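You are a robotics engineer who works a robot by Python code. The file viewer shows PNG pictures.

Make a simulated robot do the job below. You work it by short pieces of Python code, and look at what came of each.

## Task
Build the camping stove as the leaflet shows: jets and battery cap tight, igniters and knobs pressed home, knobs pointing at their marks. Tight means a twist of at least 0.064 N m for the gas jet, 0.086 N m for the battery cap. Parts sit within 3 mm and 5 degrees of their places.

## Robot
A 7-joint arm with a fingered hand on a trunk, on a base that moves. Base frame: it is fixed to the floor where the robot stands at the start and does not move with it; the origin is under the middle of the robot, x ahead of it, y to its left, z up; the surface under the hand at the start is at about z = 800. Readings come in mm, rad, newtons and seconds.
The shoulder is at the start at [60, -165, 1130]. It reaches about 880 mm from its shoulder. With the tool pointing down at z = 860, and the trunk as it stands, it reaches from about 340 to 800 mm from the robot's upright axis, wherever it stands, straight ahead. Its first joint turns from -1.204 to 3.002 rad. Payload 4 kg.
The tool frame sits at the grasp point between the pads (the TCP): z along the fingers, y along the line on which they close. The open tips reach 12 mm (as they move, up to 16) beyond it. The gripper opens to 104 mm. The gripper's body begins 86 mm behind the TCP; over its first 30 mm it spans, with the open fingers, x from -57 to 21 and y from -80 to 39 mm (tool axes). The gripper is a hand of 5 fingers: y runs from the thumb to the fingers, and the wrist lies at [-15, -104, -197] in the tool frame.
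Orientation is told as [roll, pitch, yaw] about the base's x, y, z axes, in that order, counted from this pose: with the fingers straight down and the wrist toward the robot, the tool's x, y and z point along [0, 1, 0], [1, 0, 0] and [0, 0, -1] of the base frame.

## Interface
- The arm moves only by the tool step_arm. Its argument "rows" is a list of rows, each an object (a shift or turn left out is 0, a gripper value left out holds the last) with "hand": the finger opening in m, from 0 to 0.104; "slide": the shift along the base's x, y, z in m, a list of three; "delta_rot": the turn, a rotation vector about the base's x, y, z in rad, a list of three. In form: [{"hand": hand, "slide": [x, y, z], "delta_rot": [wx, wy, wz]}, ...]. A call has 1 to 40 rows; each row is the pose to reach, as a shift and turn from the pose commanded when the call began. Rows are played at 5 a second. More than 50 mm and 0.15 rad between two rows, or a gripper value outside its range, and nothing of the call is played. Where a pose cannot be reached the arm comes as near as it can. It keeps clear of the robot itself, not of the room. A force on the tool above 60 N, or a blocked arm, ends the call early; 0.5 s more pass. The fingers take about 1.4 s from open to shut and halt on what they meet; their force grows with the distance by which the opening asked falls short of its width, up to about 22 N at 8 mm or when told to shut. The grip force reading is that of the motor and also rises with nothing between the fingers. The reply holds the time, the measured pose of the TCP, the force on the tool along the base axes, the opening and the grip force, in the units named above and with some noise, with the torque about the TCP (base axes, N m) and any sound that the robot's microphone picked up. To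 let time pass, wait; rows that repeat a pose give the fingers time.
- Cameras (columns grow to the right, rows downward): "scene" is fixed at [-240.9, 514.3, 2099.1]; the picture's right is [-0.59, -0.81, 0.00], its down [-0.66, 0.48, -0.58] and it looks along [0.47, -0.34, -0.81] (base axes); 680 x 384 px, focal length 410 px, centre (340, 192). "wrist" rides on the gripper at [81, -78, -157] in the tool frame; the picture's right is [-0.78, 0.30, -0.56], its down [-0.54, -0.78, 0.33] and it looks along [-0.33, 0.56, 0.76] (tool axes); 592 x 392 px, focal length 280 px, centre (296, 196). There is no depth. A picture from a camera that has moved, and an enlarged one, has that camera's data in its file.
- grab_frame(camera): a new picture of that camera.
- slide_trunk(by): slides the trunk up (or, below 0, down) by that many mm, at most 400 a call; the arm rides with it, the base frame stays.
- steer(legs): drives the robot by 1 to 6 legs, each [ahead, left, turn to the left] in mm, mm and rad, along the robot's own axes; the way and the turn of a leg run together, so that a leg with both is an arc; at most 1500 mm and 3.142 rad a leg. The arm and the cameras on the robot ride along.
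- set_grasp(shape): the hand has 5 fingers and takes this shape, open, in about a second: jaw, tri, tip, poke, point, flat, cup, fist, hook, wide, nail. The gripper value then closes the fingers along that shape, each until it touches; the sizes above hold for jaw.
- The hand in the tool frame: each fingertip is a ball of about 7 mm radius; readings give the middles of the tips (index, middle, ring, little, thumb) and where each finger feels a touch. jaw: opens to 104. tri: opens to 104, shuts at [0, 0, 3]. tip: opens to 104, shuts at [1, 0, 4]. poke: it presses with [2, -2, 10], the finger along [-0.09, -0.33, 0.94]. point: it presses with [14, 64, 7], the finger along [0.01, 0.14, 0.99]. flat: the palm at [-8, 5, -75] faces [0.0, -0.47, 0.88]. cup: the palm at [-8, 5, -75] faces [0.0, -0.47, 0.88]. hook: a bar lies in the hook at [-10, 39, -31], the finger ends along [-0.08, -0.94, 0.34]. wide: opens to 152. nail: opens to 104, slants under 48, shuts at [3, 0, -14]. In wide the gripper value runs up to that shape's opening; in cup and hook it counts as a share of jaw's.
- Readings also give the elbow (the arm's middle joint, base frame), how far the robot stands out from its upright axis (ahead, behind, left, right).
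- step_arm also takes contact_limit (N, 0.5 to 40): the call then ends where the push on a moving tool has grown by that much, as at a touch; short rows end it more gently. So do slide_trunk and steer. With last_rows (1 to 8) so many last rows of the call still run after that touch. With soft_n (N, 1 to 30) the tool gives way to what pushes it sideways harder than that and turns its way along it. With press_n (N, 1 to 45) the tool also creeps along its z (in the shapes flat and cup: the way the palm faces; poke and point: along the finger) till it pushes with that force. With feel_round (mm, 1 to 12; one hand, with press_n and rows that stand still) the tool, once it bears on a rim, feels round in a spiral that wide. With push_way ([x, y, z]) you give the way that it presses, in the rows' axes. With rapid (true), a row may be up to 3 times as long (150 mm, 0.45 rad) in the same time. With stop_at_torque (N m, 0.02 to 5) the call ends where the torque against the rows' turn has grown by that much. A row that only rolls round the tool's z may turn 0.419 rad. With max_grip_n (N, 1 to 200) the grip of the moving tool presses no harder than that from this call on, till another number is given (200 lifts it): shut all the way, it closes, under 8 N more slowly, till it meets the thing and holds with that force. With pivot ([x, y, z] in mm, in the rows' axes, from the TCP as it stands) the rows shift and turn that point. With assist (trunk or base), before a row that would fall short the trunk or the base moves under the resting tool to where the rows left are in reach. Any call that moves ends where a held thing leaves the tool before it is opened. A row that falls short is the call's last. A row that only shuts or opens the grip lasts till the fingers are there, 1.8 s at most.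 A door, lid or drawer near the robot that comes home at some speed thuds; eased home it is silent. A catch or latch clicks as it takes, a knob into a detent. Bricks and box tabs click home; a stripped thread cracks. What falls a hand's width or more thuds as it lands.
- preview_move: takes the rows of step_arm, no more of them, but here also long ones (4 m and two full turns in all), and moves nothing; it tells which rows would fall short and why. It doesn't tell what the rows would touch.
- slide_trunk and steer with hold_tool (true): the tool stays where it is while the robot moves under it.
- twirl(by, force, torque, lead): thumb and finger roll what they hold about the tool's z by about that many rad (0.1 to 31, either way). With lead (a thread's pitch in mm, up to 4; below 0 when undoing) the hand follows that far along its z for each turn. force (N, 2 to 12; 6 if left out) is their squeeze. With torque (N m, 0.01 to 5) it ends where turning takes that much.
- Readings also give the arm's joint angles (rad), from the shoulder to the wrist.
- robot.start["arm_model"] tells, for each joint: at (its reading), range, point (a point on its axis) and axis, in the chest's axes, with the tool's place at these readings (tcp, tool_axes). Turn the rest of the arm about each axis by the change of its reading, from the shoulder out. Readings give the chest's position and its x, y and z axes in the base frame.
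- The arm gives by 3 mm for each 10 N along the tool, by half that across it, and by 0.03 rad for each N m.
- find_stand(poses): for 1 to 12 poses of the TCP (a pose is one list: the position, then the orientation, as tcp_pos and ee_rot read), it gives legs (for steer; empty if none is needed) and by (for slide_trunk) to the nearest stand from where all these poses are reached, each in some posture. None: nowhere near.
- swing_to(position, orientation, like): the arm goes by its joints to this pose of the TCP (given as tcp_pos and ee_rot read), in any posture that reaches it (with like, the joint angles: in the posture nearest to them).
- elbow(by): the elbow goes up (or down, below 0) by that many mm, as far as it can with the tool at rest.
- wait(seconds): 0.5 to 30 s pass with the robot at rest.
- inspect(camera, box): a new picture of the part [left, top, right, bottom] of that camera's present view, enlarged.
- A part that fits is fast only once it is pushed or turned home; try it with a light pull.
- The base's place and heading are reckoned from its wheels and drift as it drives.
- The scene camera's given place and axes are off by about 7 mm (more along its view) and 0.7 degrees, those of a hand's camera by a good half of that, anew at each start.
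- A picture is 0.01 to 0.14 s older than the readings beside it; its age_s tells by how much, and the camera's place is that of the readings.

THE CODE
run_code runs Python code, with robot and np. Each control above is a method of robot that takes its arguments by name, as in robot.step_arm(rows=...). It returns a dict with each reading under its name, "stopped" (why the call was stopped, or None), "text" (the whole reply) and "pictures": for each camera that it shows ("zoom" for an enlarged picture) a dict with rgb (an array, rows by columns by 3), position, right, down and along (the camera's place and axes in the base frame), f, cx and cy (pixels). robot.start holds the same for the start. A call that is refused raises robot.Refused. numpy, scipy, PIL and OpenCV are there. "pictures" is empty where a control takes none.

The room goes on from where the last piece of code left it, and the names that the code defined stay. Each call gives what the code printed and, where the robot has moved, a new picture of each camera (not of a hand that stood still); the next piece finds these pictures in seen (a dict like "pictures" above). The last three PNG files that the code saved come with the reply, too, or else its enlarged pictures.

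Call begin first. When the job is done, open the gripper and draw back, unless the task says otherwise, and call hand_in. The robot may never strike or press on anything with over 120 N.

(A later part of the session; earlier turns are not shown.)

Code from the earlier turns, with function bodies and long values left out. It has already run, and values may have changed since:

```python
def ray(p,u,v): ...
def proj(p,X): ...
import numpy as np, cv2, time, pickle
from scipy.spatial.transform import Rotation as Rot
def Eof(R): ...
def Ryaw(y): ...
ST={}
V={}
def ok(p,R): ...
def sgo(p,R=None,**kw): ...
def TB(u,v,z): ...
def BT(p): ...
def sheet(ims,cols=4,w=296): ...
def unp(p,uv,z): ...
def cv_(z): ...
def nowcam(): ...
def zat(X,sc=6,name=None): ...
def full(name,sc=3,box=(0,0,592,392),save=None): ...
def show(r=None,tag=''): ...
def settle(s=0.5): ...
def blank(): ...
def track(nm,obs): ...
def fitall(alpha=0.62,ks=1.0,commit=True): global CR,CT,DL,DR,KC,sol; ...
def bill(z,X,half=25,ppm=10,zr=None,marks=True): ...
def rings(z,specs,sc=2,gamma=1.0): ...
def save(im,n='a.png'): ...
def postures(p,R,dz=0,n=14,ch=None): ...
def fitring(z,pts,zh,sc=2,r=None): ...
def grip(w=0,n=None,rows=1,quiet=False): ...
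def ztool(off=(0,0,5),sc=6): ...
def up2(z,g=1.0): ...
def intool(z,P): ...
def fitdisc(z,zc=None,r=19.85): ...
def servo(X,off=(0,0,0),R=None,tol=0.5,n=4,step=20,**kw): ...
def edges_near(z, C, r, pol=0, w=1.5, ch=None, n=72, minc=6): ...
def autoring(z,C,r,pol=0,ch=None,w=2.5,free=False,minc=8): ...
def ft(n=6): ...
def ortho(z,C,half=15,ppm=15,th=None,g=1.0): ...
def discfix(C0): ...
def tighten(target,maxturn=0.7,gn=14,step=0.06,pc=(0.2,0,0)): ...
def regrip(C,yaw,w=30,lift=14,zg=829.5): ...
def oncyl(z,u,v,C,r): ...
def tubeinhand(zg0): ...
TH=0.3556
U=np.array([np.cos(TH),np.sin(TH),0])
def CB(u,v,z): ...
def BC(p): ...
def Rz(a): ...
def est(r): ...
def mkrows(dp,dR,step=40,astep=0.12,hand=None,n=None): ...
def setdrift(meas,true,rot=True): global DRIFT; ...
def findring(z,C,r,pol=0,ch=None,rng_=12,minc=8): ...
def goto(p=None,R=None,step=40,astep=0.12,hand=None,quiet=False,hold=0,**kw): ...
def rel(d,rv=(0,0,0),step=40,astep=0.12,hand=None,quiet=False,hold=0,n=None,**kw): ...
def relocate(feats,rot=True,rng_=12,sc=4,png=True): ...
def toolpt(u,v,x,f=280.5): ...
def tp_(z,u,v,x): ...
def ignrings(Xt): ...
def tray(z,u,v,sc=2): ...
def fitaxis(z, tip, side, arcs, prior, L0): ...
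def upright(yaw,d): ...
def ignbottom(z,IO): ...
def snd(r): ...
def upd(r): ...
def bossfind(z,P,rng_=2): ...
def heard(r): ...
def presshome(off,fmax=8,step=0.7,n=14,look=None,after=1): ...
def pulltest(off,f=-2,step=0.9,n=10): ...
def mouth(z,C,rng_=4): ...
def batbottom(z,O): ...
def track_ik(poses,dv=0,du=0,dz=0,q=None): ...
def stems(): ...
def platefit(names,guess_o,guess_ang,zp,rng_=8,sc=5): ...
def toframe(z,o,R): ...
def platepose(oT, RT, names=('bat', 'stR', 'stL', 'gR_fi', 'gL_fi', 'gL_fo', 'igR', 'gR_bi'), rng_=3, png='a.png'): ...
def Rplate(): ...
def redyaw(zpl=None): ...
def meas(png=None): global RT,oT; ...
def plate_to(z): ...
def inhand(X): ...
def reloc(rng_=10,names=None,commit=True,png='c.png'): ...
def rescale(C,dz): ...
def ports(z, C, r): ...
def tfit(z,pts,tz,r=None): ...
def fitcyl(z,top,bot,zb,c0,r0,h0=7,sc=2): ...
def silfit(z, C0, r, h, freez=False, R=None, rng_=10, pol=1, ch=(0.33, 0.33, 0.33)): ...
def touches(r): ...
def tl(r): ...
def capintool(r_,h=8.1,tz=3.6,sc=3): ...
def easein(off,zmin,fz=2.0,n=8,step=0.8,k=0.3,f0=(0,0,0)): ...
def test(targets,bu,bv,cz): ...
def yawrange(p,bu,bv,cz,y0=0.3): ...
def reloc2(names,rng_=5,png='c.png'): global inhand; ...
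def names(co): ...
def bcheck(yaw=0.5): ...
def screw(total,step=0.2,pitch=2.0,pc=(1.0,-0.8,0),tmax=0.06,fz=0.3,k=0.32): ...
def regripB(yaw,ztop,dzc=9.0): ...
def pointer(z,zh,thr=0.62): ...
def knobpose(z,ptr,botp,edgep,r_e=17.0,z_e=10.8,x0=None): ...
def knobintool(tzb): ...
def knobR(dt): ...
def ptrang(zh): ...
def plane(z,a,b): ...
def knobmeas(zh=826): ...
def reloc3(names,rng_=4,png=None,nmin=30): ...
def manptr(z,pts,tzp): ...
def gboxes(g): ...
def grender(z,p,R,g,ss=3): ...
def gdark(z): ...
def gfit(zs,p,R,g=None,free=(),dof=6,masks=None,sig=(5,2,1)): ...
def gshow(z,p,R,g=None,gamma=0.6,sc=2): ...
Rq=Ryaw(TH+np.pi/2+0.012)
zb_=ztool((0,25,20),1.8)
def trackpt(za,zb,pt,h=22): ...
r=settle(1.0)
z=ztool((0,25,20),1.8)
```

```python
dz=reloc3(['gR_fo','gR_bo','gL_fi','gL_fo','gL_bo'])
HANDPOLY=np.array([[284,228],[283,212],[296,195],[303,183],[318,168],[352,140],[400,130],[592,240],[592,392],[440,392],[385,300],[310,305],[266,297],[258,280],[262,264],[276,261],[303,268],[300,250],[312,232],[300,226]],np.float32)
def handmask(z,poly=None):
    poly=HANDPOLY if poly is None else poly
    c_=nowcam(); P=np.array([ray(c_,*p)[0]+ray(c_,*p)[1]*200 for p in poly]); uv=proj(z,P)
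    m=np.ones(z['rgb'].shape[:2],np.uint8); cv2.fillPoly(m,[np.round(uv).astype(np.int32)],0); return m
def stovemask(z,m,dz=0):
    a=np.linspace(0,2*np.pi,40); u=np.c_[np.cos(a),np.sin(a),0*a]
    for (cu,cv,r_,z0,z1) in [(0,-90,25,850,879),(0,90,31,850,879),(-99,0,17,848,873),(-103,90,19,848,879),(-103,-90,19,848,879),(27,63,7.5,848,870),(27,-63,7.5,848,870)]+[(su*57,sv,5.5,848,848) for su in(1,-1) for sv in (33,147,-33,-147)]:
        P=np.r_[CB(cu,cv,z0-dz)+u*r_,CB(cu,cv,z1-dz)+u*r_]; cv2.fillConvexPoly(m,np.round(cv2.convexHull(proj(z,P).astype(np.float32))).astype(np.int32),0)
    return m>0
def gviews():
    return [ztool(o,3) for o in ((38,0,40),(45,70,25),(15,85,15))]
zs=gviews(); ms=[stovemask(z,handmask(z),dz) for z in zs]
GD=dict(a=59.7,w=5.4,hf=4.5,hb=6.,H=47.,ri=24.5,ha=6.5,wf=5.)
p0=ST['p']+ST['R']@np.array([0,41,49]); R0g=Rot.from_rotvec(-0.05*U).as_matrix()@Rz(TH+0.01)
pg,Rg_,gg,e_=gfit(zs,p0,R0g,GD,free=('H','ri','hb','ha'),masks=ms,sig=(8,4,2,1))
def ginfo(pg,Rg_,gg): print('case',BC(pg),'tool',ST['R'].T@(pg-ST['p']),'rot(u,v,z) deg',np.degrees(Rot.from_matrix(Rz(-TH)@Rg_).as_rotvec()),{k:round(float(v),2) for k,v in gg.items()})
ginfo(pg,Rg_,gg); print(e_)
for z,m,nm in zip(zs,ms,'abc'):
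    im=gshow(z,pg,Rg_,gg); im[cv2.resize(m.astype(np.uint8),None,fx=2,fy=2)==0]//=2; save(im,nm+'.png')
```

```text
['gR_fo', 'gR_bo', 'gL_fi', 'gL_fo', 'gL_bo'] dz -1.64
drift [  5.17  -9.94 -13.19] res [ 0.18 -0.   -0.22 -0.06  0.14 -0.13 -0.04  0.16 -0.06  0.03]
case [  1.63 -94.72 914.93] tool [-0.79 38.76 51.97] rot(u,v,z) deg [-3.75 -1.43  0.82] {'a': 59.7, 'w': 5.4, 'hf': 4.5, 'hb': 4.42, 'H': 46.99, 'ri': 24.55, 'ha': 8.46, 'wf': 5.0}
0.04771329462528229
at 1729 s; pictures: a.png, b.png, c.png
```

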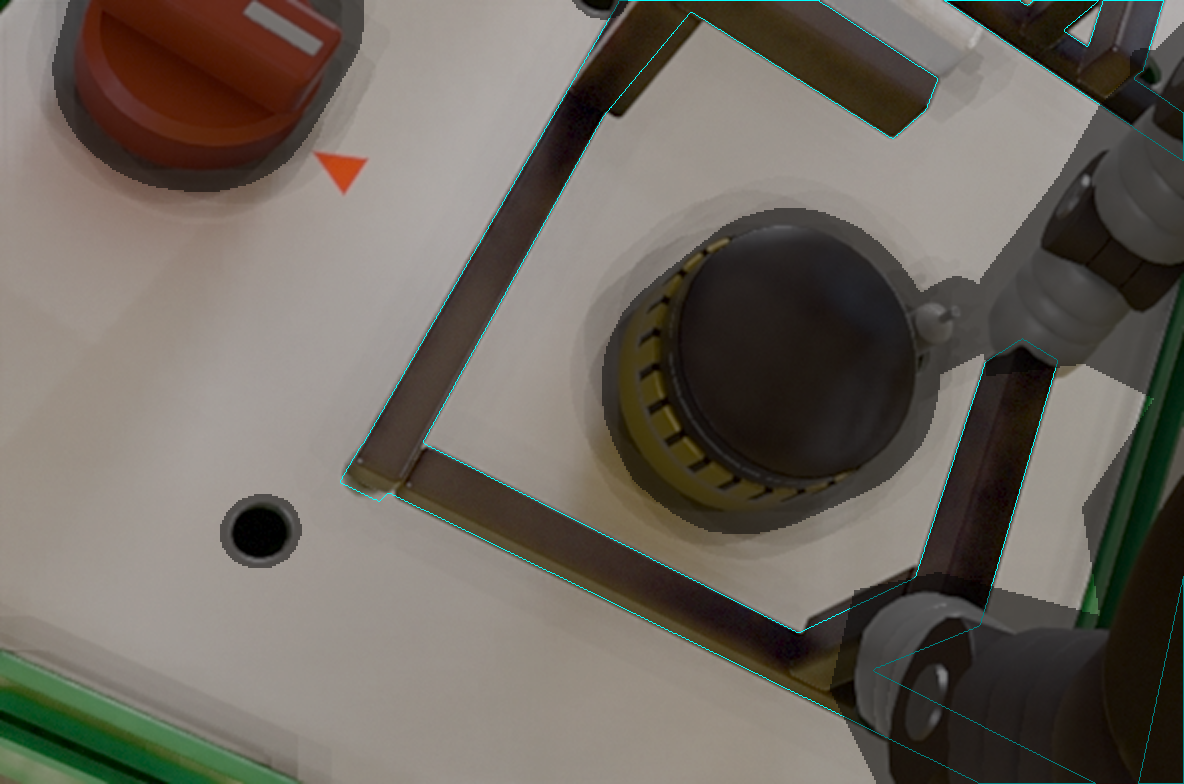

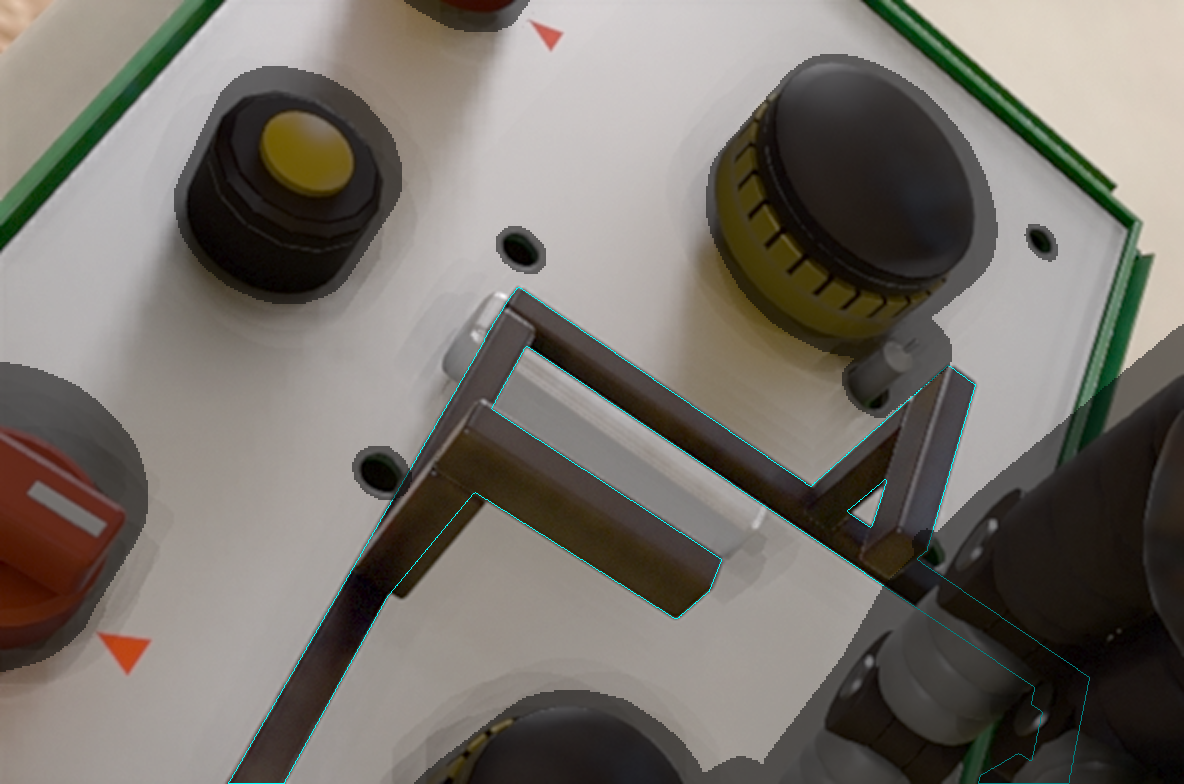

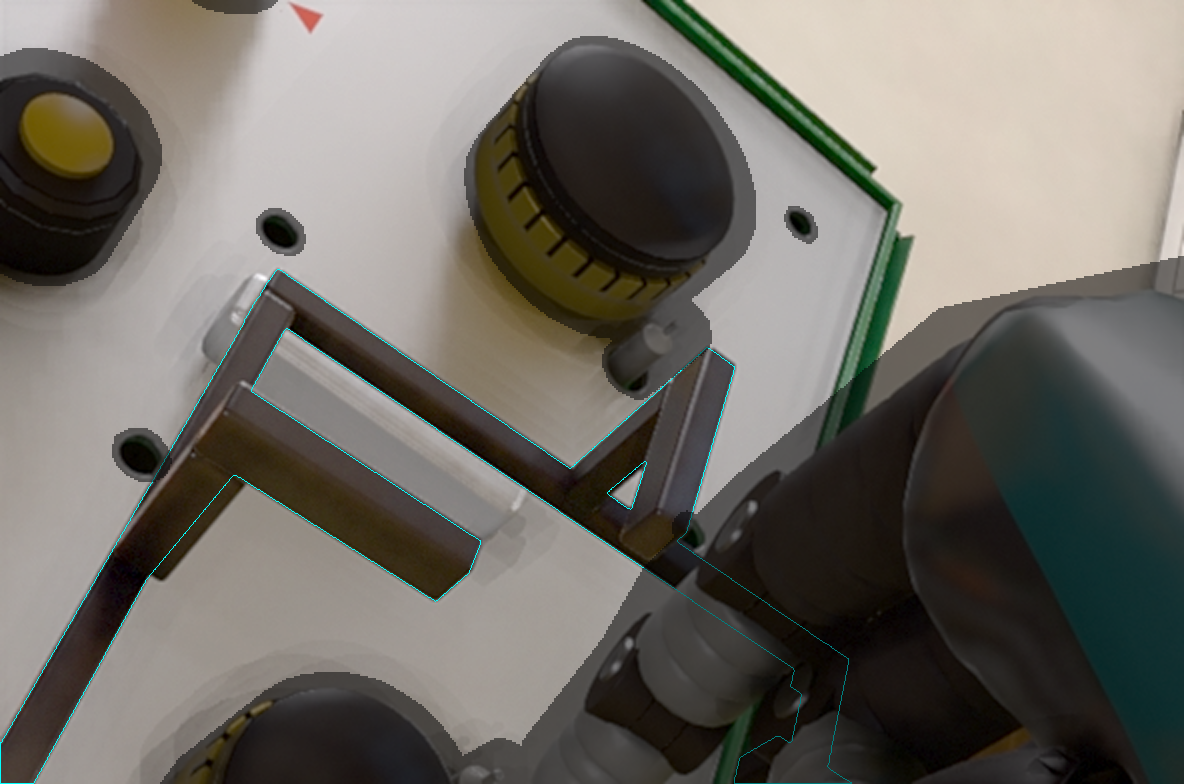

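```python
def gboxes(g):
    a,w,hf,hb,H,ri,ha,wf,wp,wa=[g[k] for k in ('a','w','hf','hb','H','ri','ha','wf','wp','wa')]; B=[]
    for k in range(4):
        Q=Rz(k*np.pi/2); c=114/2
        for lo,hi in (([c-w/2,-c-w/2,hf],[c+w/2,c+w/2,hf+hb]),([a-wp,-wa/2,hf+hb-.5],[a,wa/2,H-1]),([ri,-wa/2,H-ha],[a,wa/2,H]),([c-wf/2,c-wf/2,0],[c+wf/2,c+wf/2,hf])):
            B.append(np.array([[x,y,z] for x in (lo[0],hi[0]) for y in (lo[1],hi[1]) for z in (lo[2],hi[2])])@Q.T)
    return np.array(B)
GD=dict(a=59.7,w=5.8,hf=4.5,hb=4.2,H=47.,ri=24.5,ha=8.3,wf=4.,wp=7.,wa=5.2)
pg,Rg_,gg,e_=gfit(zs,pg,Rg_,GD,free=('a','w','H','ri','hb','ha','wp','wa'),masks=ms,sig=(2,1,1))
ginfo(pg,Rg_,gg); print(e_); print('held arm top centre in tool',ST['R'].T@(pg+Rg_@np.array([0,-42,gg['H']])-ST['p']))
z=ztool((57,-17,50),10); save(gshow(z,pg,Rg_,gg),'a.png')
```

```text
case [  1.58 -94.92 915.28] tool [-0.74 38.56 51.62] rot(u,v,z) deg [-3.88 -1.55  0.82] {'a': 59.48, 'w': 5.3, 'hf': 4.5, 'hb': 4.62, 'H': 47.06, 'ri': 24.46, 'ha': 8.76, 'wf': 4.0, 'wp': 7.07, 'wa': 5.16}
0.03140197694301605
held arm top centre in tool [0.09 0.19 1.56]
at 1729 s; pictures: a.png
```

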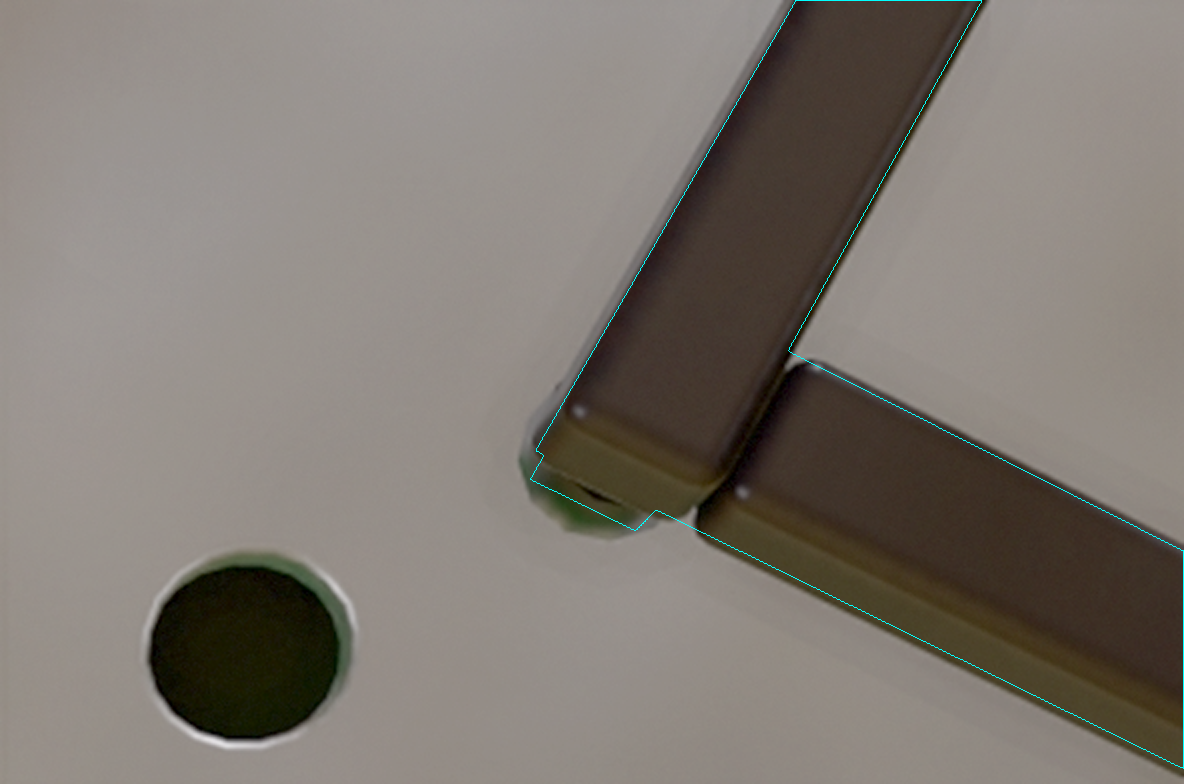

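```python
GD=dict(gg)
GH={}
def gstore(pg,Rg_): GH['o']=ST['R'].T@(pg-ST['p']); GH['R']=ST['R'].T@Rg_
def gmeas(dz=0,sig=(3,1.5,1),png='a.png'):
    zs=gviews(); ms=[stovemask(z,handmask(z),dz) for z in zs]
    pg,Rg_,gg,e_=gfit(zs,ST['p']+ST['R']@GH['o'],ST['R']@GH['R'],GD,masks=ms,sig=sig); gstore(pg,Rg_)
    print('grate case',BC(pg)+[0,0,dz],'tool',GH['o'],'rot deg',np.degrees(Rot.from_matrix(Rz(-TH)@Rg_@GH.get('k',np.eye(3))).as_rotvec()),round(e_,3))
    if png: save(sheet([gshow(z,pg,Rg_,GD,sc=1) for z in zs[:2]],2,592),png)
    return pg,Rg_
gstore(pg,Rg_)
def gto(cu,cv,zf,dz,n=3,k=np.eye(3),**kw):
    Rt=Rz(TH)@k@GH['R'].T; servo(CB(cu,cv,zf-dz),GH['o'],Rt,n=n,tol=0.4,**kw)
gto(0,-90,895,dz,n=1,step=8)
gto(0,-90,862,dz,n=2,step=5,contact_limit=3)
settle(1.0)
dz=reloc3(['gL_fi','gL_fo','gR_fo','gL_bo','gR_bo'],png='c.png')
pg,Rg_=gmeas(dz)
```

```text
servo 0 err [-1.65 -0.23  0.38] rot [ 1.53  7.66 -2.15] mrad
servo 1 err [0.25 0.08 0.03] rot [-0.84 -2.12 -1.44] mrad
['gL_fi', 'gL_fo', 'gR_fo', 'gL_bo', 'gR_bo'] dz -2.18
drift [  4.99  -9.75 -11.69] res [ 0.27 -0.23 -0.1   0.23  0.33  0.03 -0.08  0.1  -0.42 -0.13]
grate case [ -0.43 -90.07 861.38] tool [-0.56 38.23 51.65] rot deg [-0.17  0.49 -0.16] 0.056
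at 1735 s; pictures: scene, wrist, c.png, a.png
```

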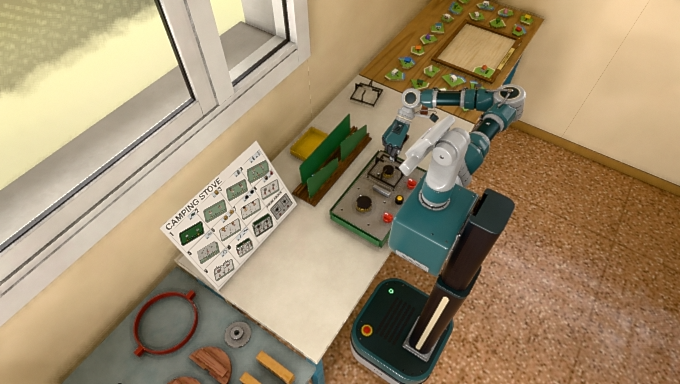

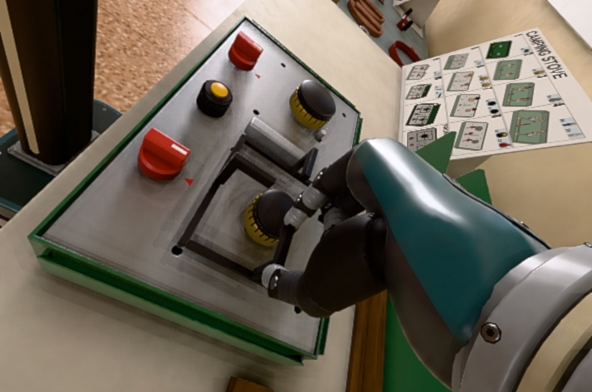

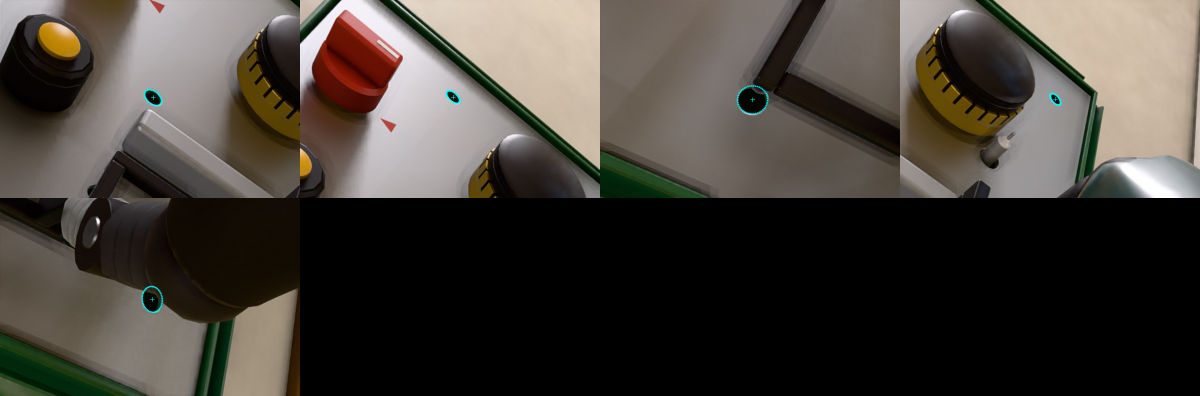

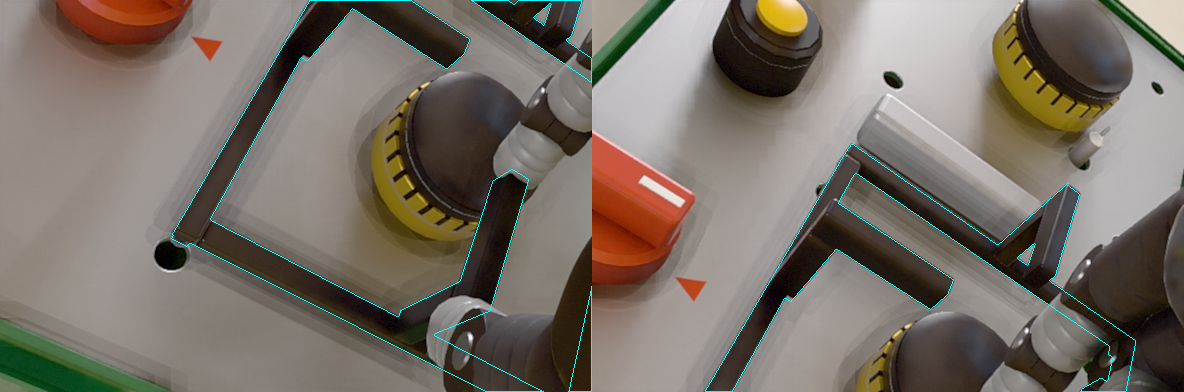

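```python
gto(0,-90,853,dz,n=3,step=3,contact_limit=2)
r=rel((0,0,-14),step=1.2,contact_limit=1.8,quiet=True); r=settle(); tl(r); print(BC(ST['p']+ST['R']@GH['o'])+[0,0,dz],r['torque'])
z=ztool((57,-17,50),7); save(rings(z,[(CB(-57,-147,848-dz),4.2)],2,0.6),'b.png')
pg,Rg_=gmeas(dz)
```

```text
servo 1 err [-0.03 -0.32 -0.17] rot [-0.5  -2.76  2.87] mrad
 t 1739.2 p [ 457.8 -257.7  893.6] e [ 0.02 -0.08  1.92] raw [453.2, -247.2, 892.9] F [-0.4, 0.4, -3.0] T [-0.1, -0.02, -0.01] w 27.6 g 14.8 stop: stopped in row 12: the force on the tool changed by as much as was asked; the commanded pose now lies on the row's line, as far along as the tool got
    | touch: [[0.3, 18.1, 3.8], -, -, -, [0.0, -19.1, 3.1]]
    | stops so far: 1, the hardest at 63 N
    | stopped in row 12: the force on the tool changed by as much as was asked; the commanded pose now lies on the row's line, as far along as the tool got
1739.7 893.3 [0.0, 0.23, -1.85] 27.6 15.5 [[0.8, 17.7, 3.9], [0.1, -18.1, 3.0]] [[0.5, 22.6, 3.8], [-9.5, -2.8, -58.5], [0.2, -23.4, 2.5]]
[  0.23 -89.69 842.7 ] [-0.09, -0.05, -0.01]
grate case [  0.11 -90.15 842.96] tool [-0.44 37.8  51.35] rot deg [-0.13  0.08  0.06] 0.115
at 1740 s; pictures: scene, wrist, b.png, a.png
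```

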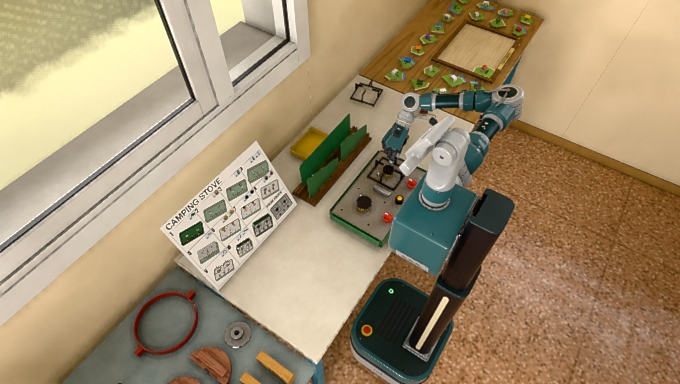

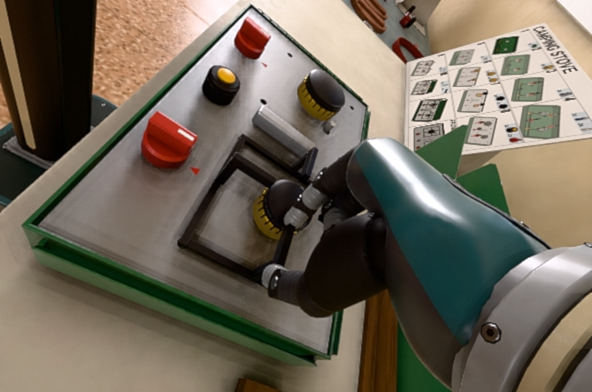

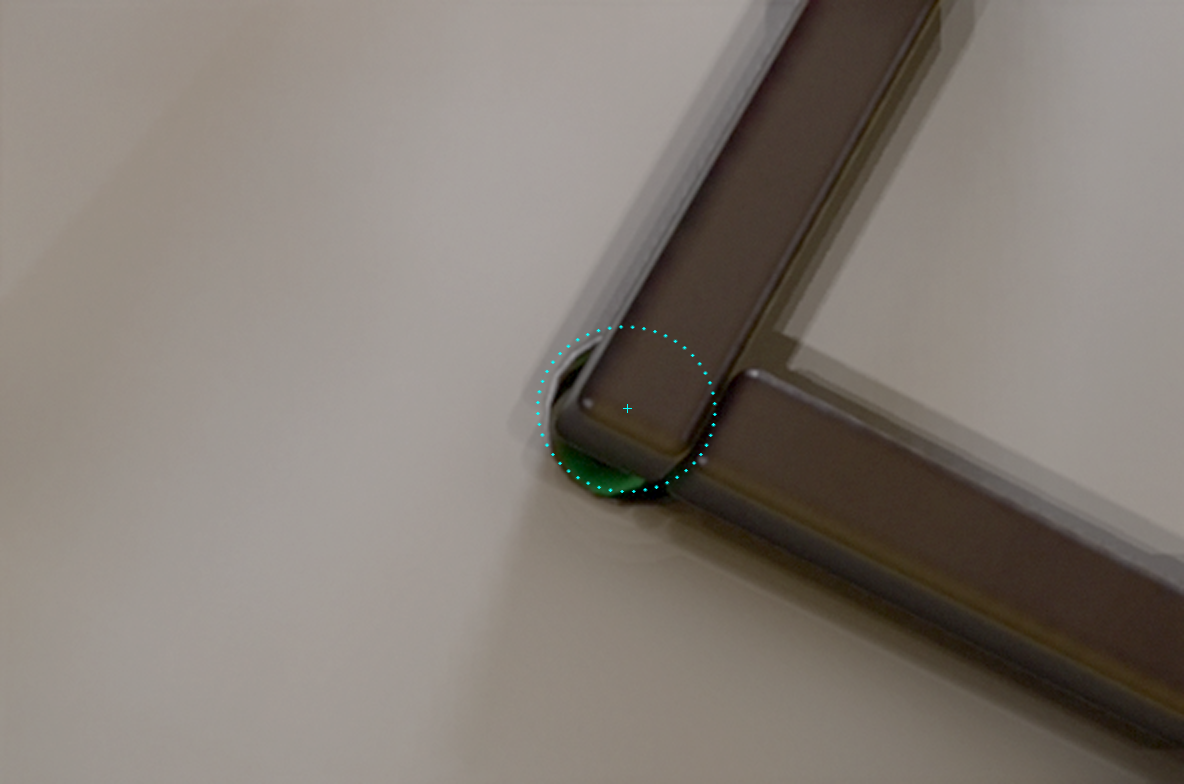

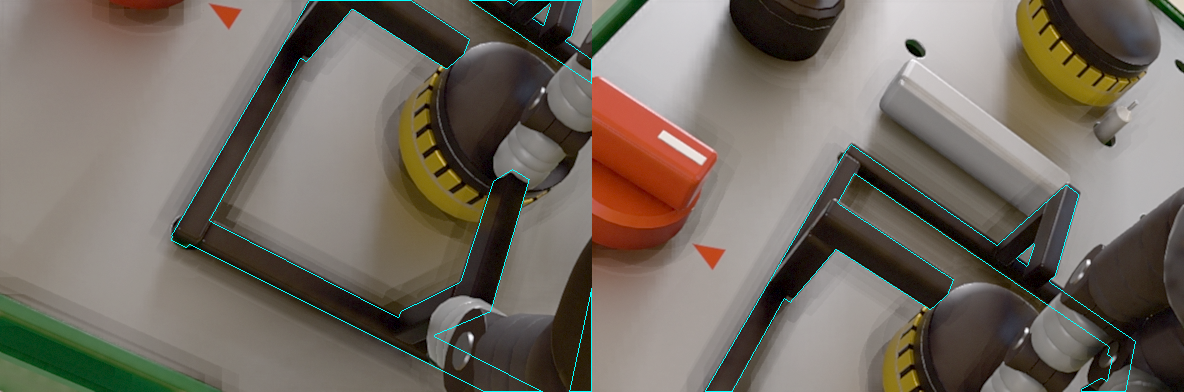

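```python
for i in range(4):
    r=rel((0,0,-0.6),quiet=True); r=settle(); tl(r)
    if r['mean force'][2]>-0.4: break
grip(44,quiet=True); r=settle(); tl(r)
r=rel((0,0,30),step=6,quiet=True,contact_limit=3)
sgo(CB(20,-170,960),Ryaw(TH+1.0),quiet=True); settle()
dz=reloc3(['gL_fi','gL_fo','gL_bo','gL_bi'])
z=zat(CB(0,-90,865),1.9)
save(gshow(z,CB(0,-90,843.2-dz),Rz(TH),GD),'a.png')
```

```text
1740.5 893.2 [0.05, 0.07, -1.79] 27.6 15.2 [[1.0, 18.3, 3.8], [1.1, -18.7, 2.4]] [[0.5, 22.6, 3.8], [-9.5, -2.8, -58.5], [1.8, -23.0, 3.4]]
1741.5 892.8 [-0.4, 0.46, 0.19] 27.7 15.1 [[-0.3, 17.8, 4.6], [0.6, -18.7, 3.2]] [[0.5, 22.6, 3.8], [-9.5, -2.8, -58.5], [1.8, -23.0, 3.4]]
1743.5 892.3 [-0.3, -0.22, -0.12] 41.5 0.0 [] [[-0.3, 28.9, 4.7], [-8.2, -4.0, -48.3], [0.1, -30.0, 2.7]]
['gL_fi', 'gL_bo', 'gL_bi'] dz -3.26
drift [  4.75  -9.23 -14.43] res [ 0.22 -0.04  0.04  0.22 -0.26 -0.18]
at 1747 s; pictures: scene, wrist, a.png
```

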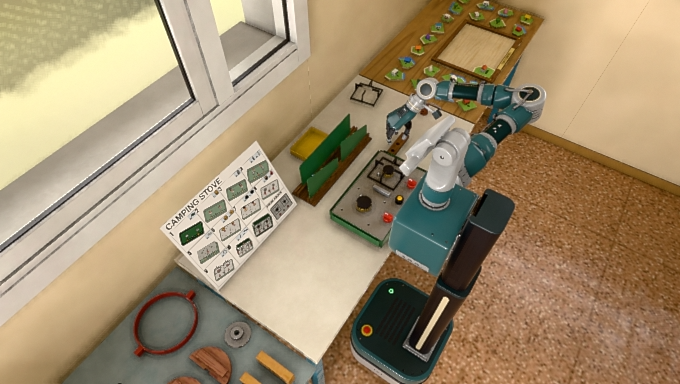

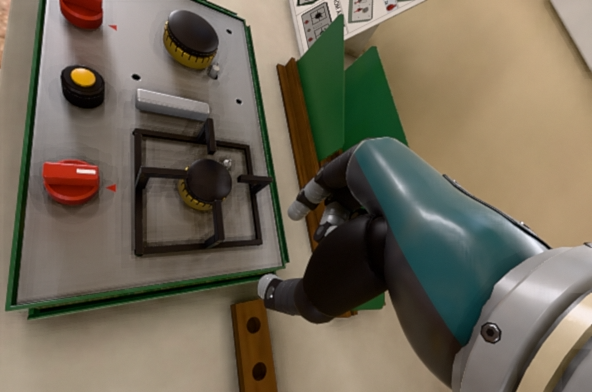

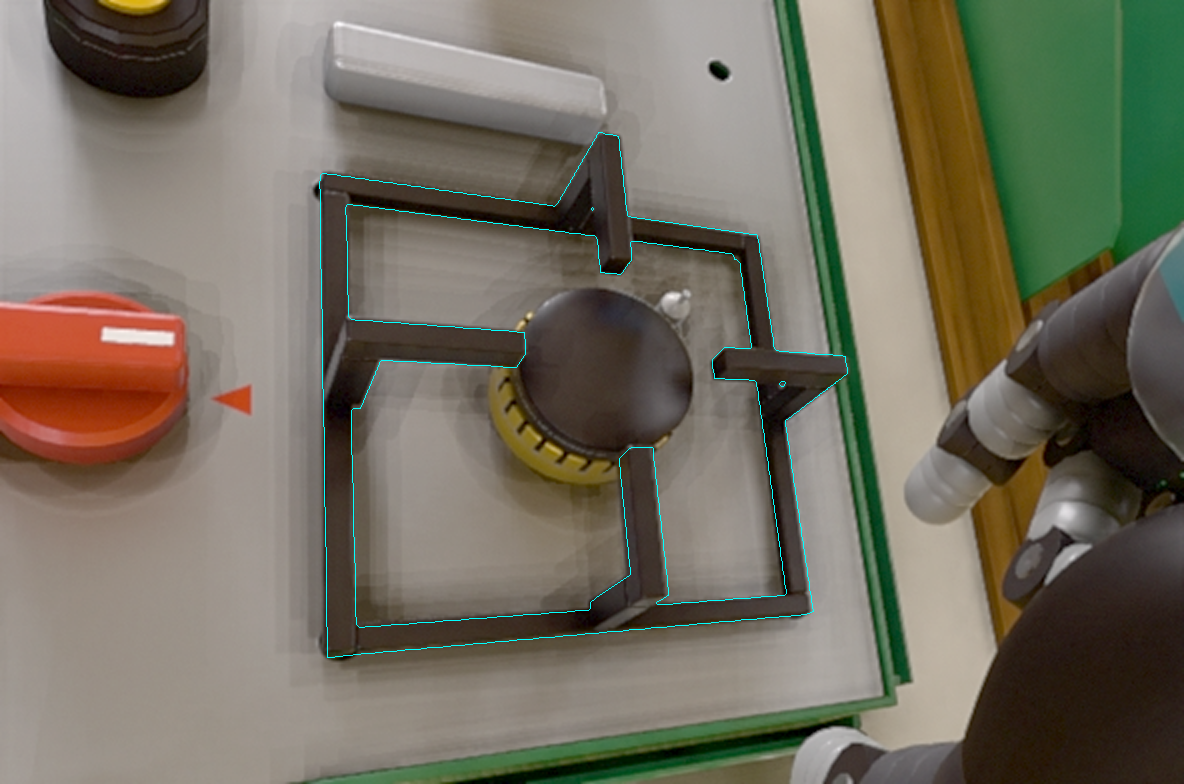

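```python
sgo(TB(400,-420,1010),Ryaw(TH+0.5),quiet=True)
r=upd(robot.steer(legs=[[-30,0,0],[0,-350,0]])); show(r); print(BT(np.r_[r['robot x, y, heading'][:2],0]),BT(ST['p']),r['chest position'])
sgo(TB(400,-400,1000),Ryaw(TH+0.8),quiet=True); settle()
dz=reloc3(['gL_fi','gL_fo','gL_bo','gL_bi'],rng_=12)
sgo(TB(640,-830,960),Ryaw(TH+0.3),quiet=True); settle()
z=zat(TB(680,-765,820),2.2); V['gr1']=z; save(rings(z,[],2,0.7),'a.png')
```

```text
t 1751.9 p [ 616.8 -594.6 1010.8] e [-0.   -0.    0.86] raw [618.8, -582.9, 1009.4] F [0.1, 0.6, 0.5] T [0.03, 0.0, 0.01] w 41.5 g 0.2 stop: None
    | stops so far: 1, the hardest at 63 N
[   6.68 -433.55    0.  ] [ 371.22 -772.14 1010.77] [159.3, -407.1, 1138.3]
['gL_fi', 'gL_fo', 'gL_bo', 'gL_bi'] dz 1.09
drift [  8.7  -14.16 -15.34] res [ 0.16 -0.02 -0.05  0.15 -0.07 -0.03 -0.04 -0.09]
at 1759 s; pictures: scene, wrist, a.png
```

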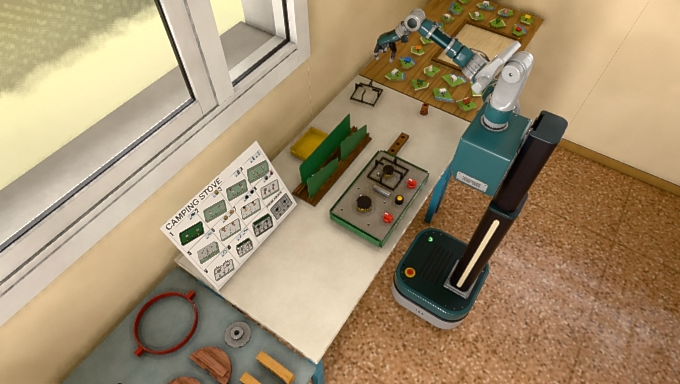

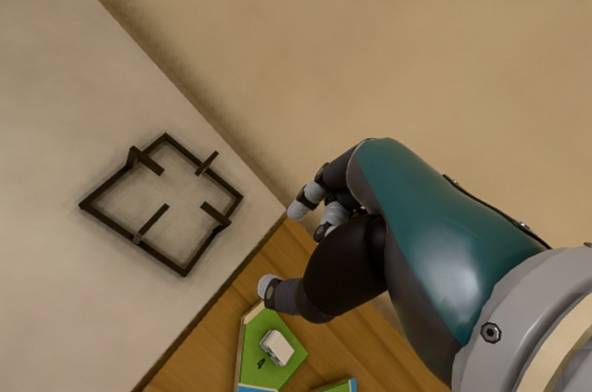

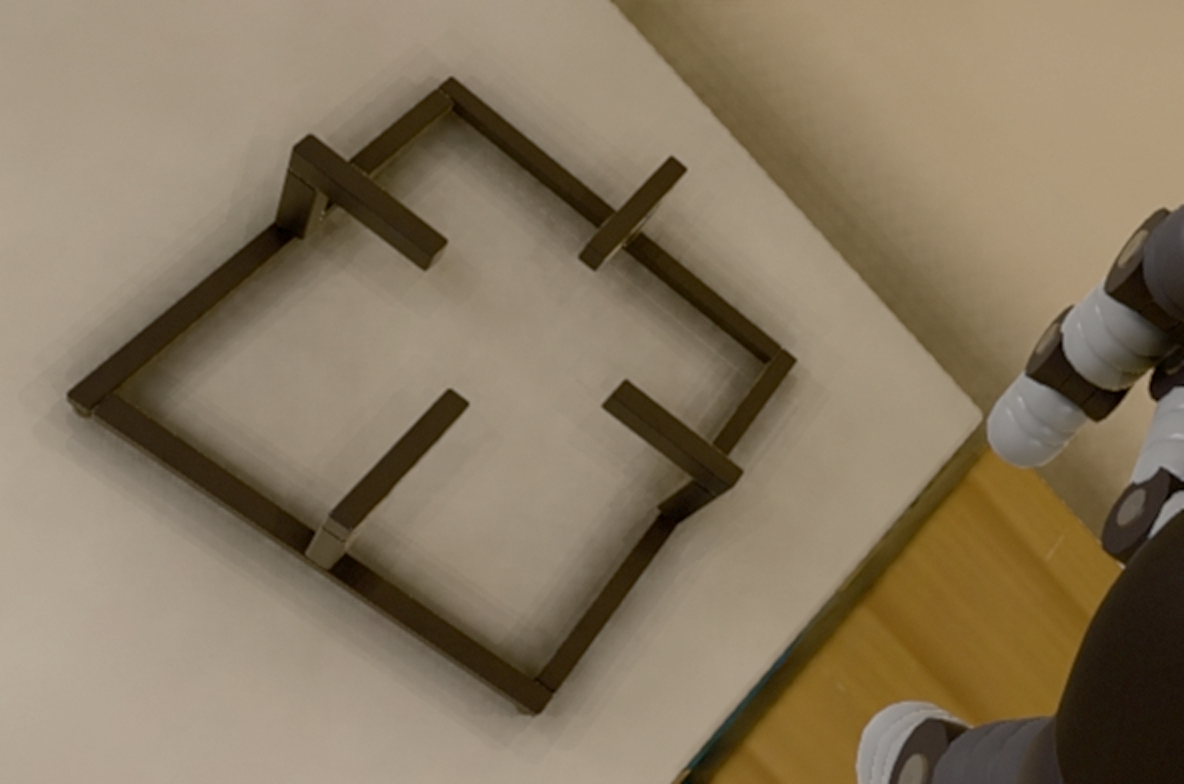

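```python
P=unp(z,np.array([(68,396),(452,77),(796,359),(540,712)])/2,809); c_=P.mean(0); d=(P[1]+P[2]-P[0]-P[3]); yaw0=np.arctan2(d[1],d[0]); print(BT(c_),np.degrees(yaw0-TH))
pg,Rg_,gg,e_=gfit([z],np.r_[c_[:2],800],Rz(yaw0),GD,dof=4); yawg=Rot.from_matrix(Rg_).as_rotvec()[2]; print(BT(pg),np.degrees(yawg-TH),e_)
save(gshow(z,pg,Rg_,gg),'a.png')
pg2=z['position']+(pg+[0,0,47]-z['position'])*(z['position'][2]-847)/(z['position'][2]-pg[2]-47); print(BT(pg2))
GA=pg2+Rg_@np.array([-42,0,0]); Rq=Ryaw(yawg); print(BT(GA))
grip(6,quiet=True)
sgo((GA[0],GA[1],900),Rq,quiet=True,step=25); servo((GA[0],GA[1],878),(0,0,0),Rq,n=2,step=8,contact_limit=3)
z=ztool((0,0,25),4); V['gr2']=z; save(gshow(z,pg2-[0,0,47],Rg_,gg),'b.png')
```

```text
[ 669.8  -745.01  809.  ] 9.299612392995996
[ 669.63 -745.    800.37] 9.134907967557798 0.09214848279953003
[ 669.8  -744.95  847.  ]
[ 628.34 -751.62  847.  ]
servo 1 err [-0.16  0.34  0.01] rot [-1.42 -1.11  5.6 ] mrad
at 1765 s; pictures: scene, wrist, a.png, b.png
```

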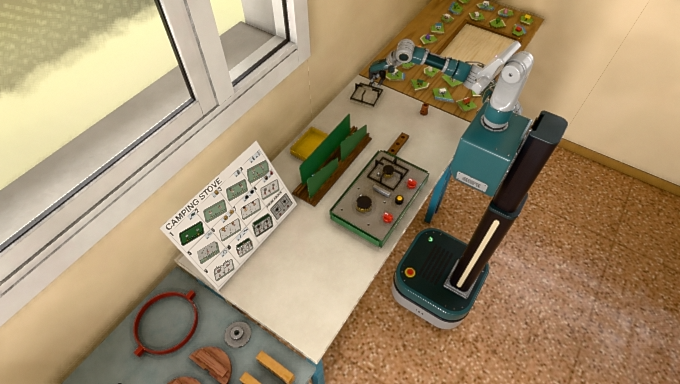

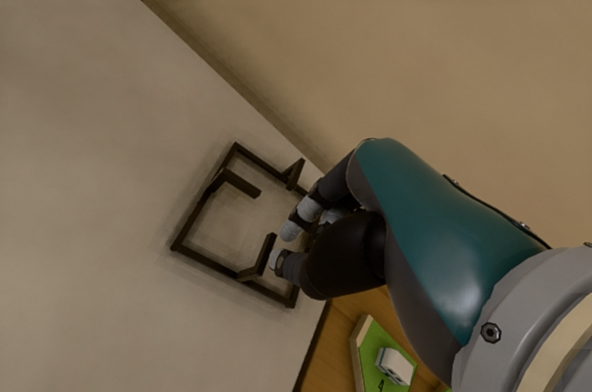

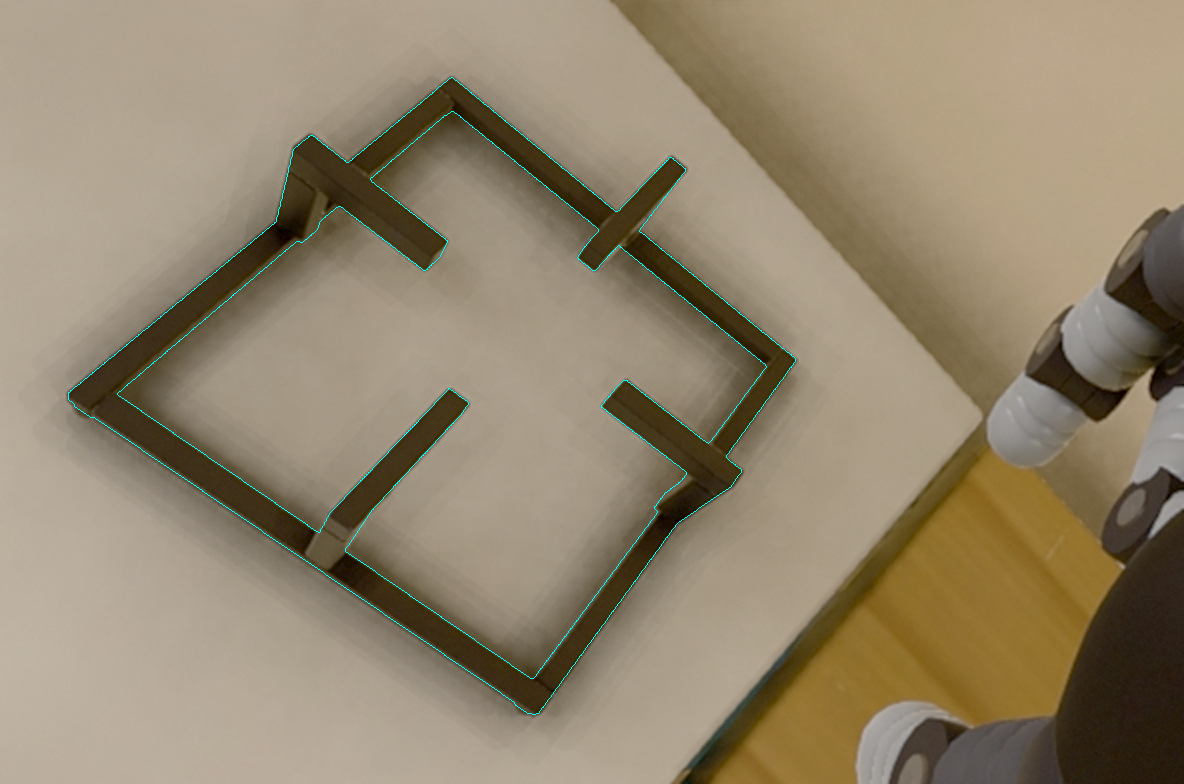

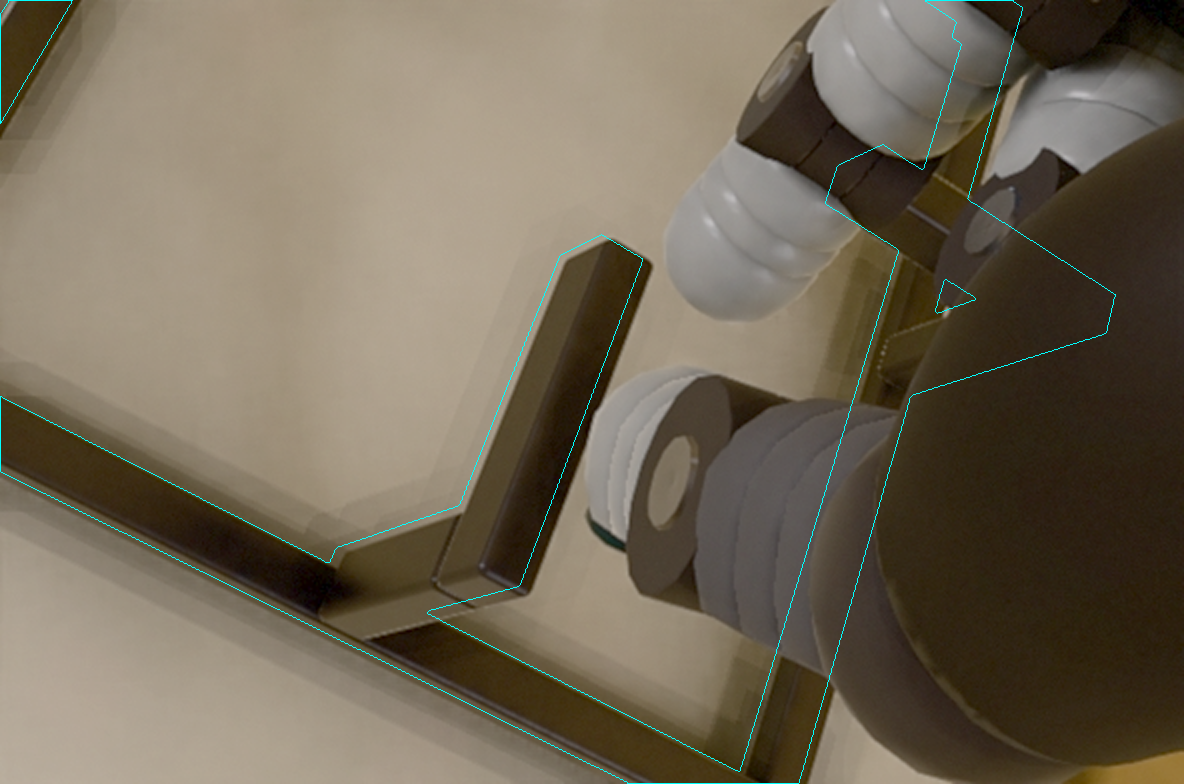

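```python
import inspect as _i
print(ST['p'],Eof(ST['R']),GA,yawg,pg2)
```

```text
[ 850.86 -486.19  877.99] [0.   0.   0.51] [ 850.7  -485.84  847.  ] 0.515034220900547 [ 887.26 -465.16  847.  ]
at 1765 s; pictures: none, as the robot has not moved
```

```python
GA=GA+ST['R']@np.array([-0.8,-0.7,0]); GA[2]=847
grip(0,15)
servo(np.r_[GA[:2],866],(0.4,-0.7,0),Rq,tol=0.4)
z=ztool((0,0,15),5); save(rings(z,[],2,0.7),'a.png')
r=rel((0,0,-10),step=1.5,contact_limit=1.5); r=settle(); tl(r); print(ST['p'][2]-12.2)
```

```text
t 1766.0 p [ 850.9 -486.2  878. ] e [0.   0.   0.51] raw [847.5, -465.9, 876.8] F [-0.16, -0.03, -0.12] T [0.01, 0.0, 0.01] w 0.0 g 14.6 stop: None
    | stops so far: 1, the hardest at 63 N
    tips [2.0, 5.1, 3.3] [-1.6, -3.7, 3.1]
servo 3 err [0.72 0.03 0.73] rot [ 4.14  4.51 -4.27] mrad
 t 1771.8 p [ 851.7 -487.3  861.7] e [-0.01 -0.    0.52] raw [849.1, -467.7, 862.2] F [-0.1, -0.1, 0.0] T [0.01, 0.0, -0.01] w 0.0 g 14.9 stop: stopped in row 5: the force on the tool changed by as much as was asked; the commanded pose now lies on the row's line, as far along as the tool got
    | stops so far: 1, the hardest at 63 N
    | stopped in row 5: the force on the tool changed by as much as was asked; the commanded pose now lies on the row's line, as far along as the tool got
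1772.3 861.6 [-0.24, 0.19, 0.4] 0.0 15.0 [] [[2.0, 5.1, 3.3], [-8.0, -1.5, -58.5], [-1.6, -3.7, 3.1]]
849.4424819517048
at 1772 s; pictures: scene, wrist, a.png
```

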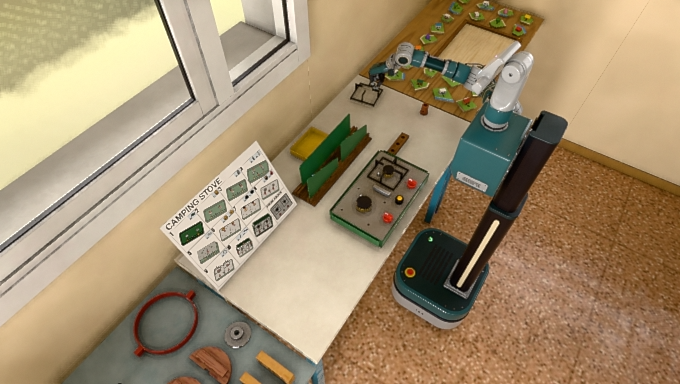

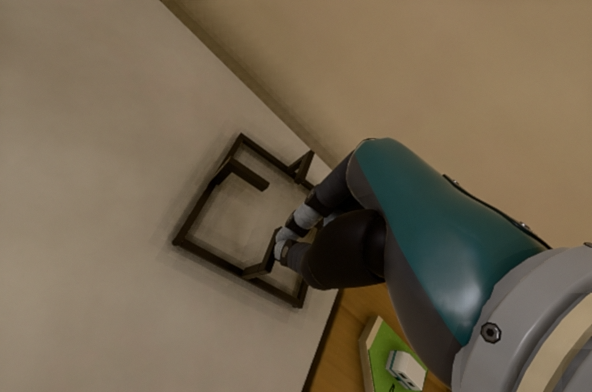

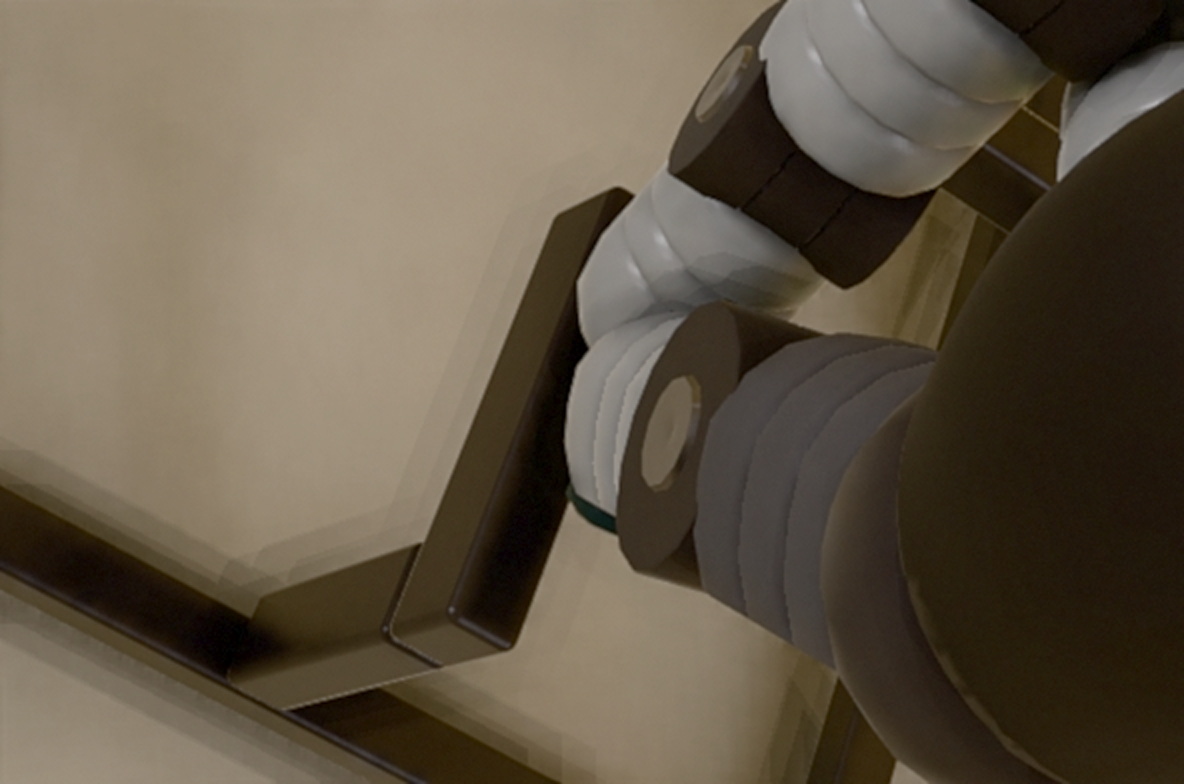

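```python
for i in range(6):
    r=rel((0,0,-0.7),quiet=True); r=settle(); tl(r)
    if r['mean force'][2]>1.5: break
print(ST['p'][2]-12.2)
z=ztool((0,0,12),5); V['gr2b']=z; save(rings(z,[],2,0.7),'a.png')
```

```text
1773.1 862.1 [0.22, -0.42, 1.47] 0.0 15.1 [] [[2.0, 5.1, 3.3], [-8.0, -1.5, -58.5], [-1.6, -3.7, 3.1]]
1774.1 861.7 [0.26, -0.43, 3.52] 0.0 14.8 [] [[2.0, 5.1, 3.3], [-8.0, -1.5, -58.5], [-1.6, -3.7, 3.1]]
849.5359111378673
at 1774 s; pictures: scene, wrist, a.png
```

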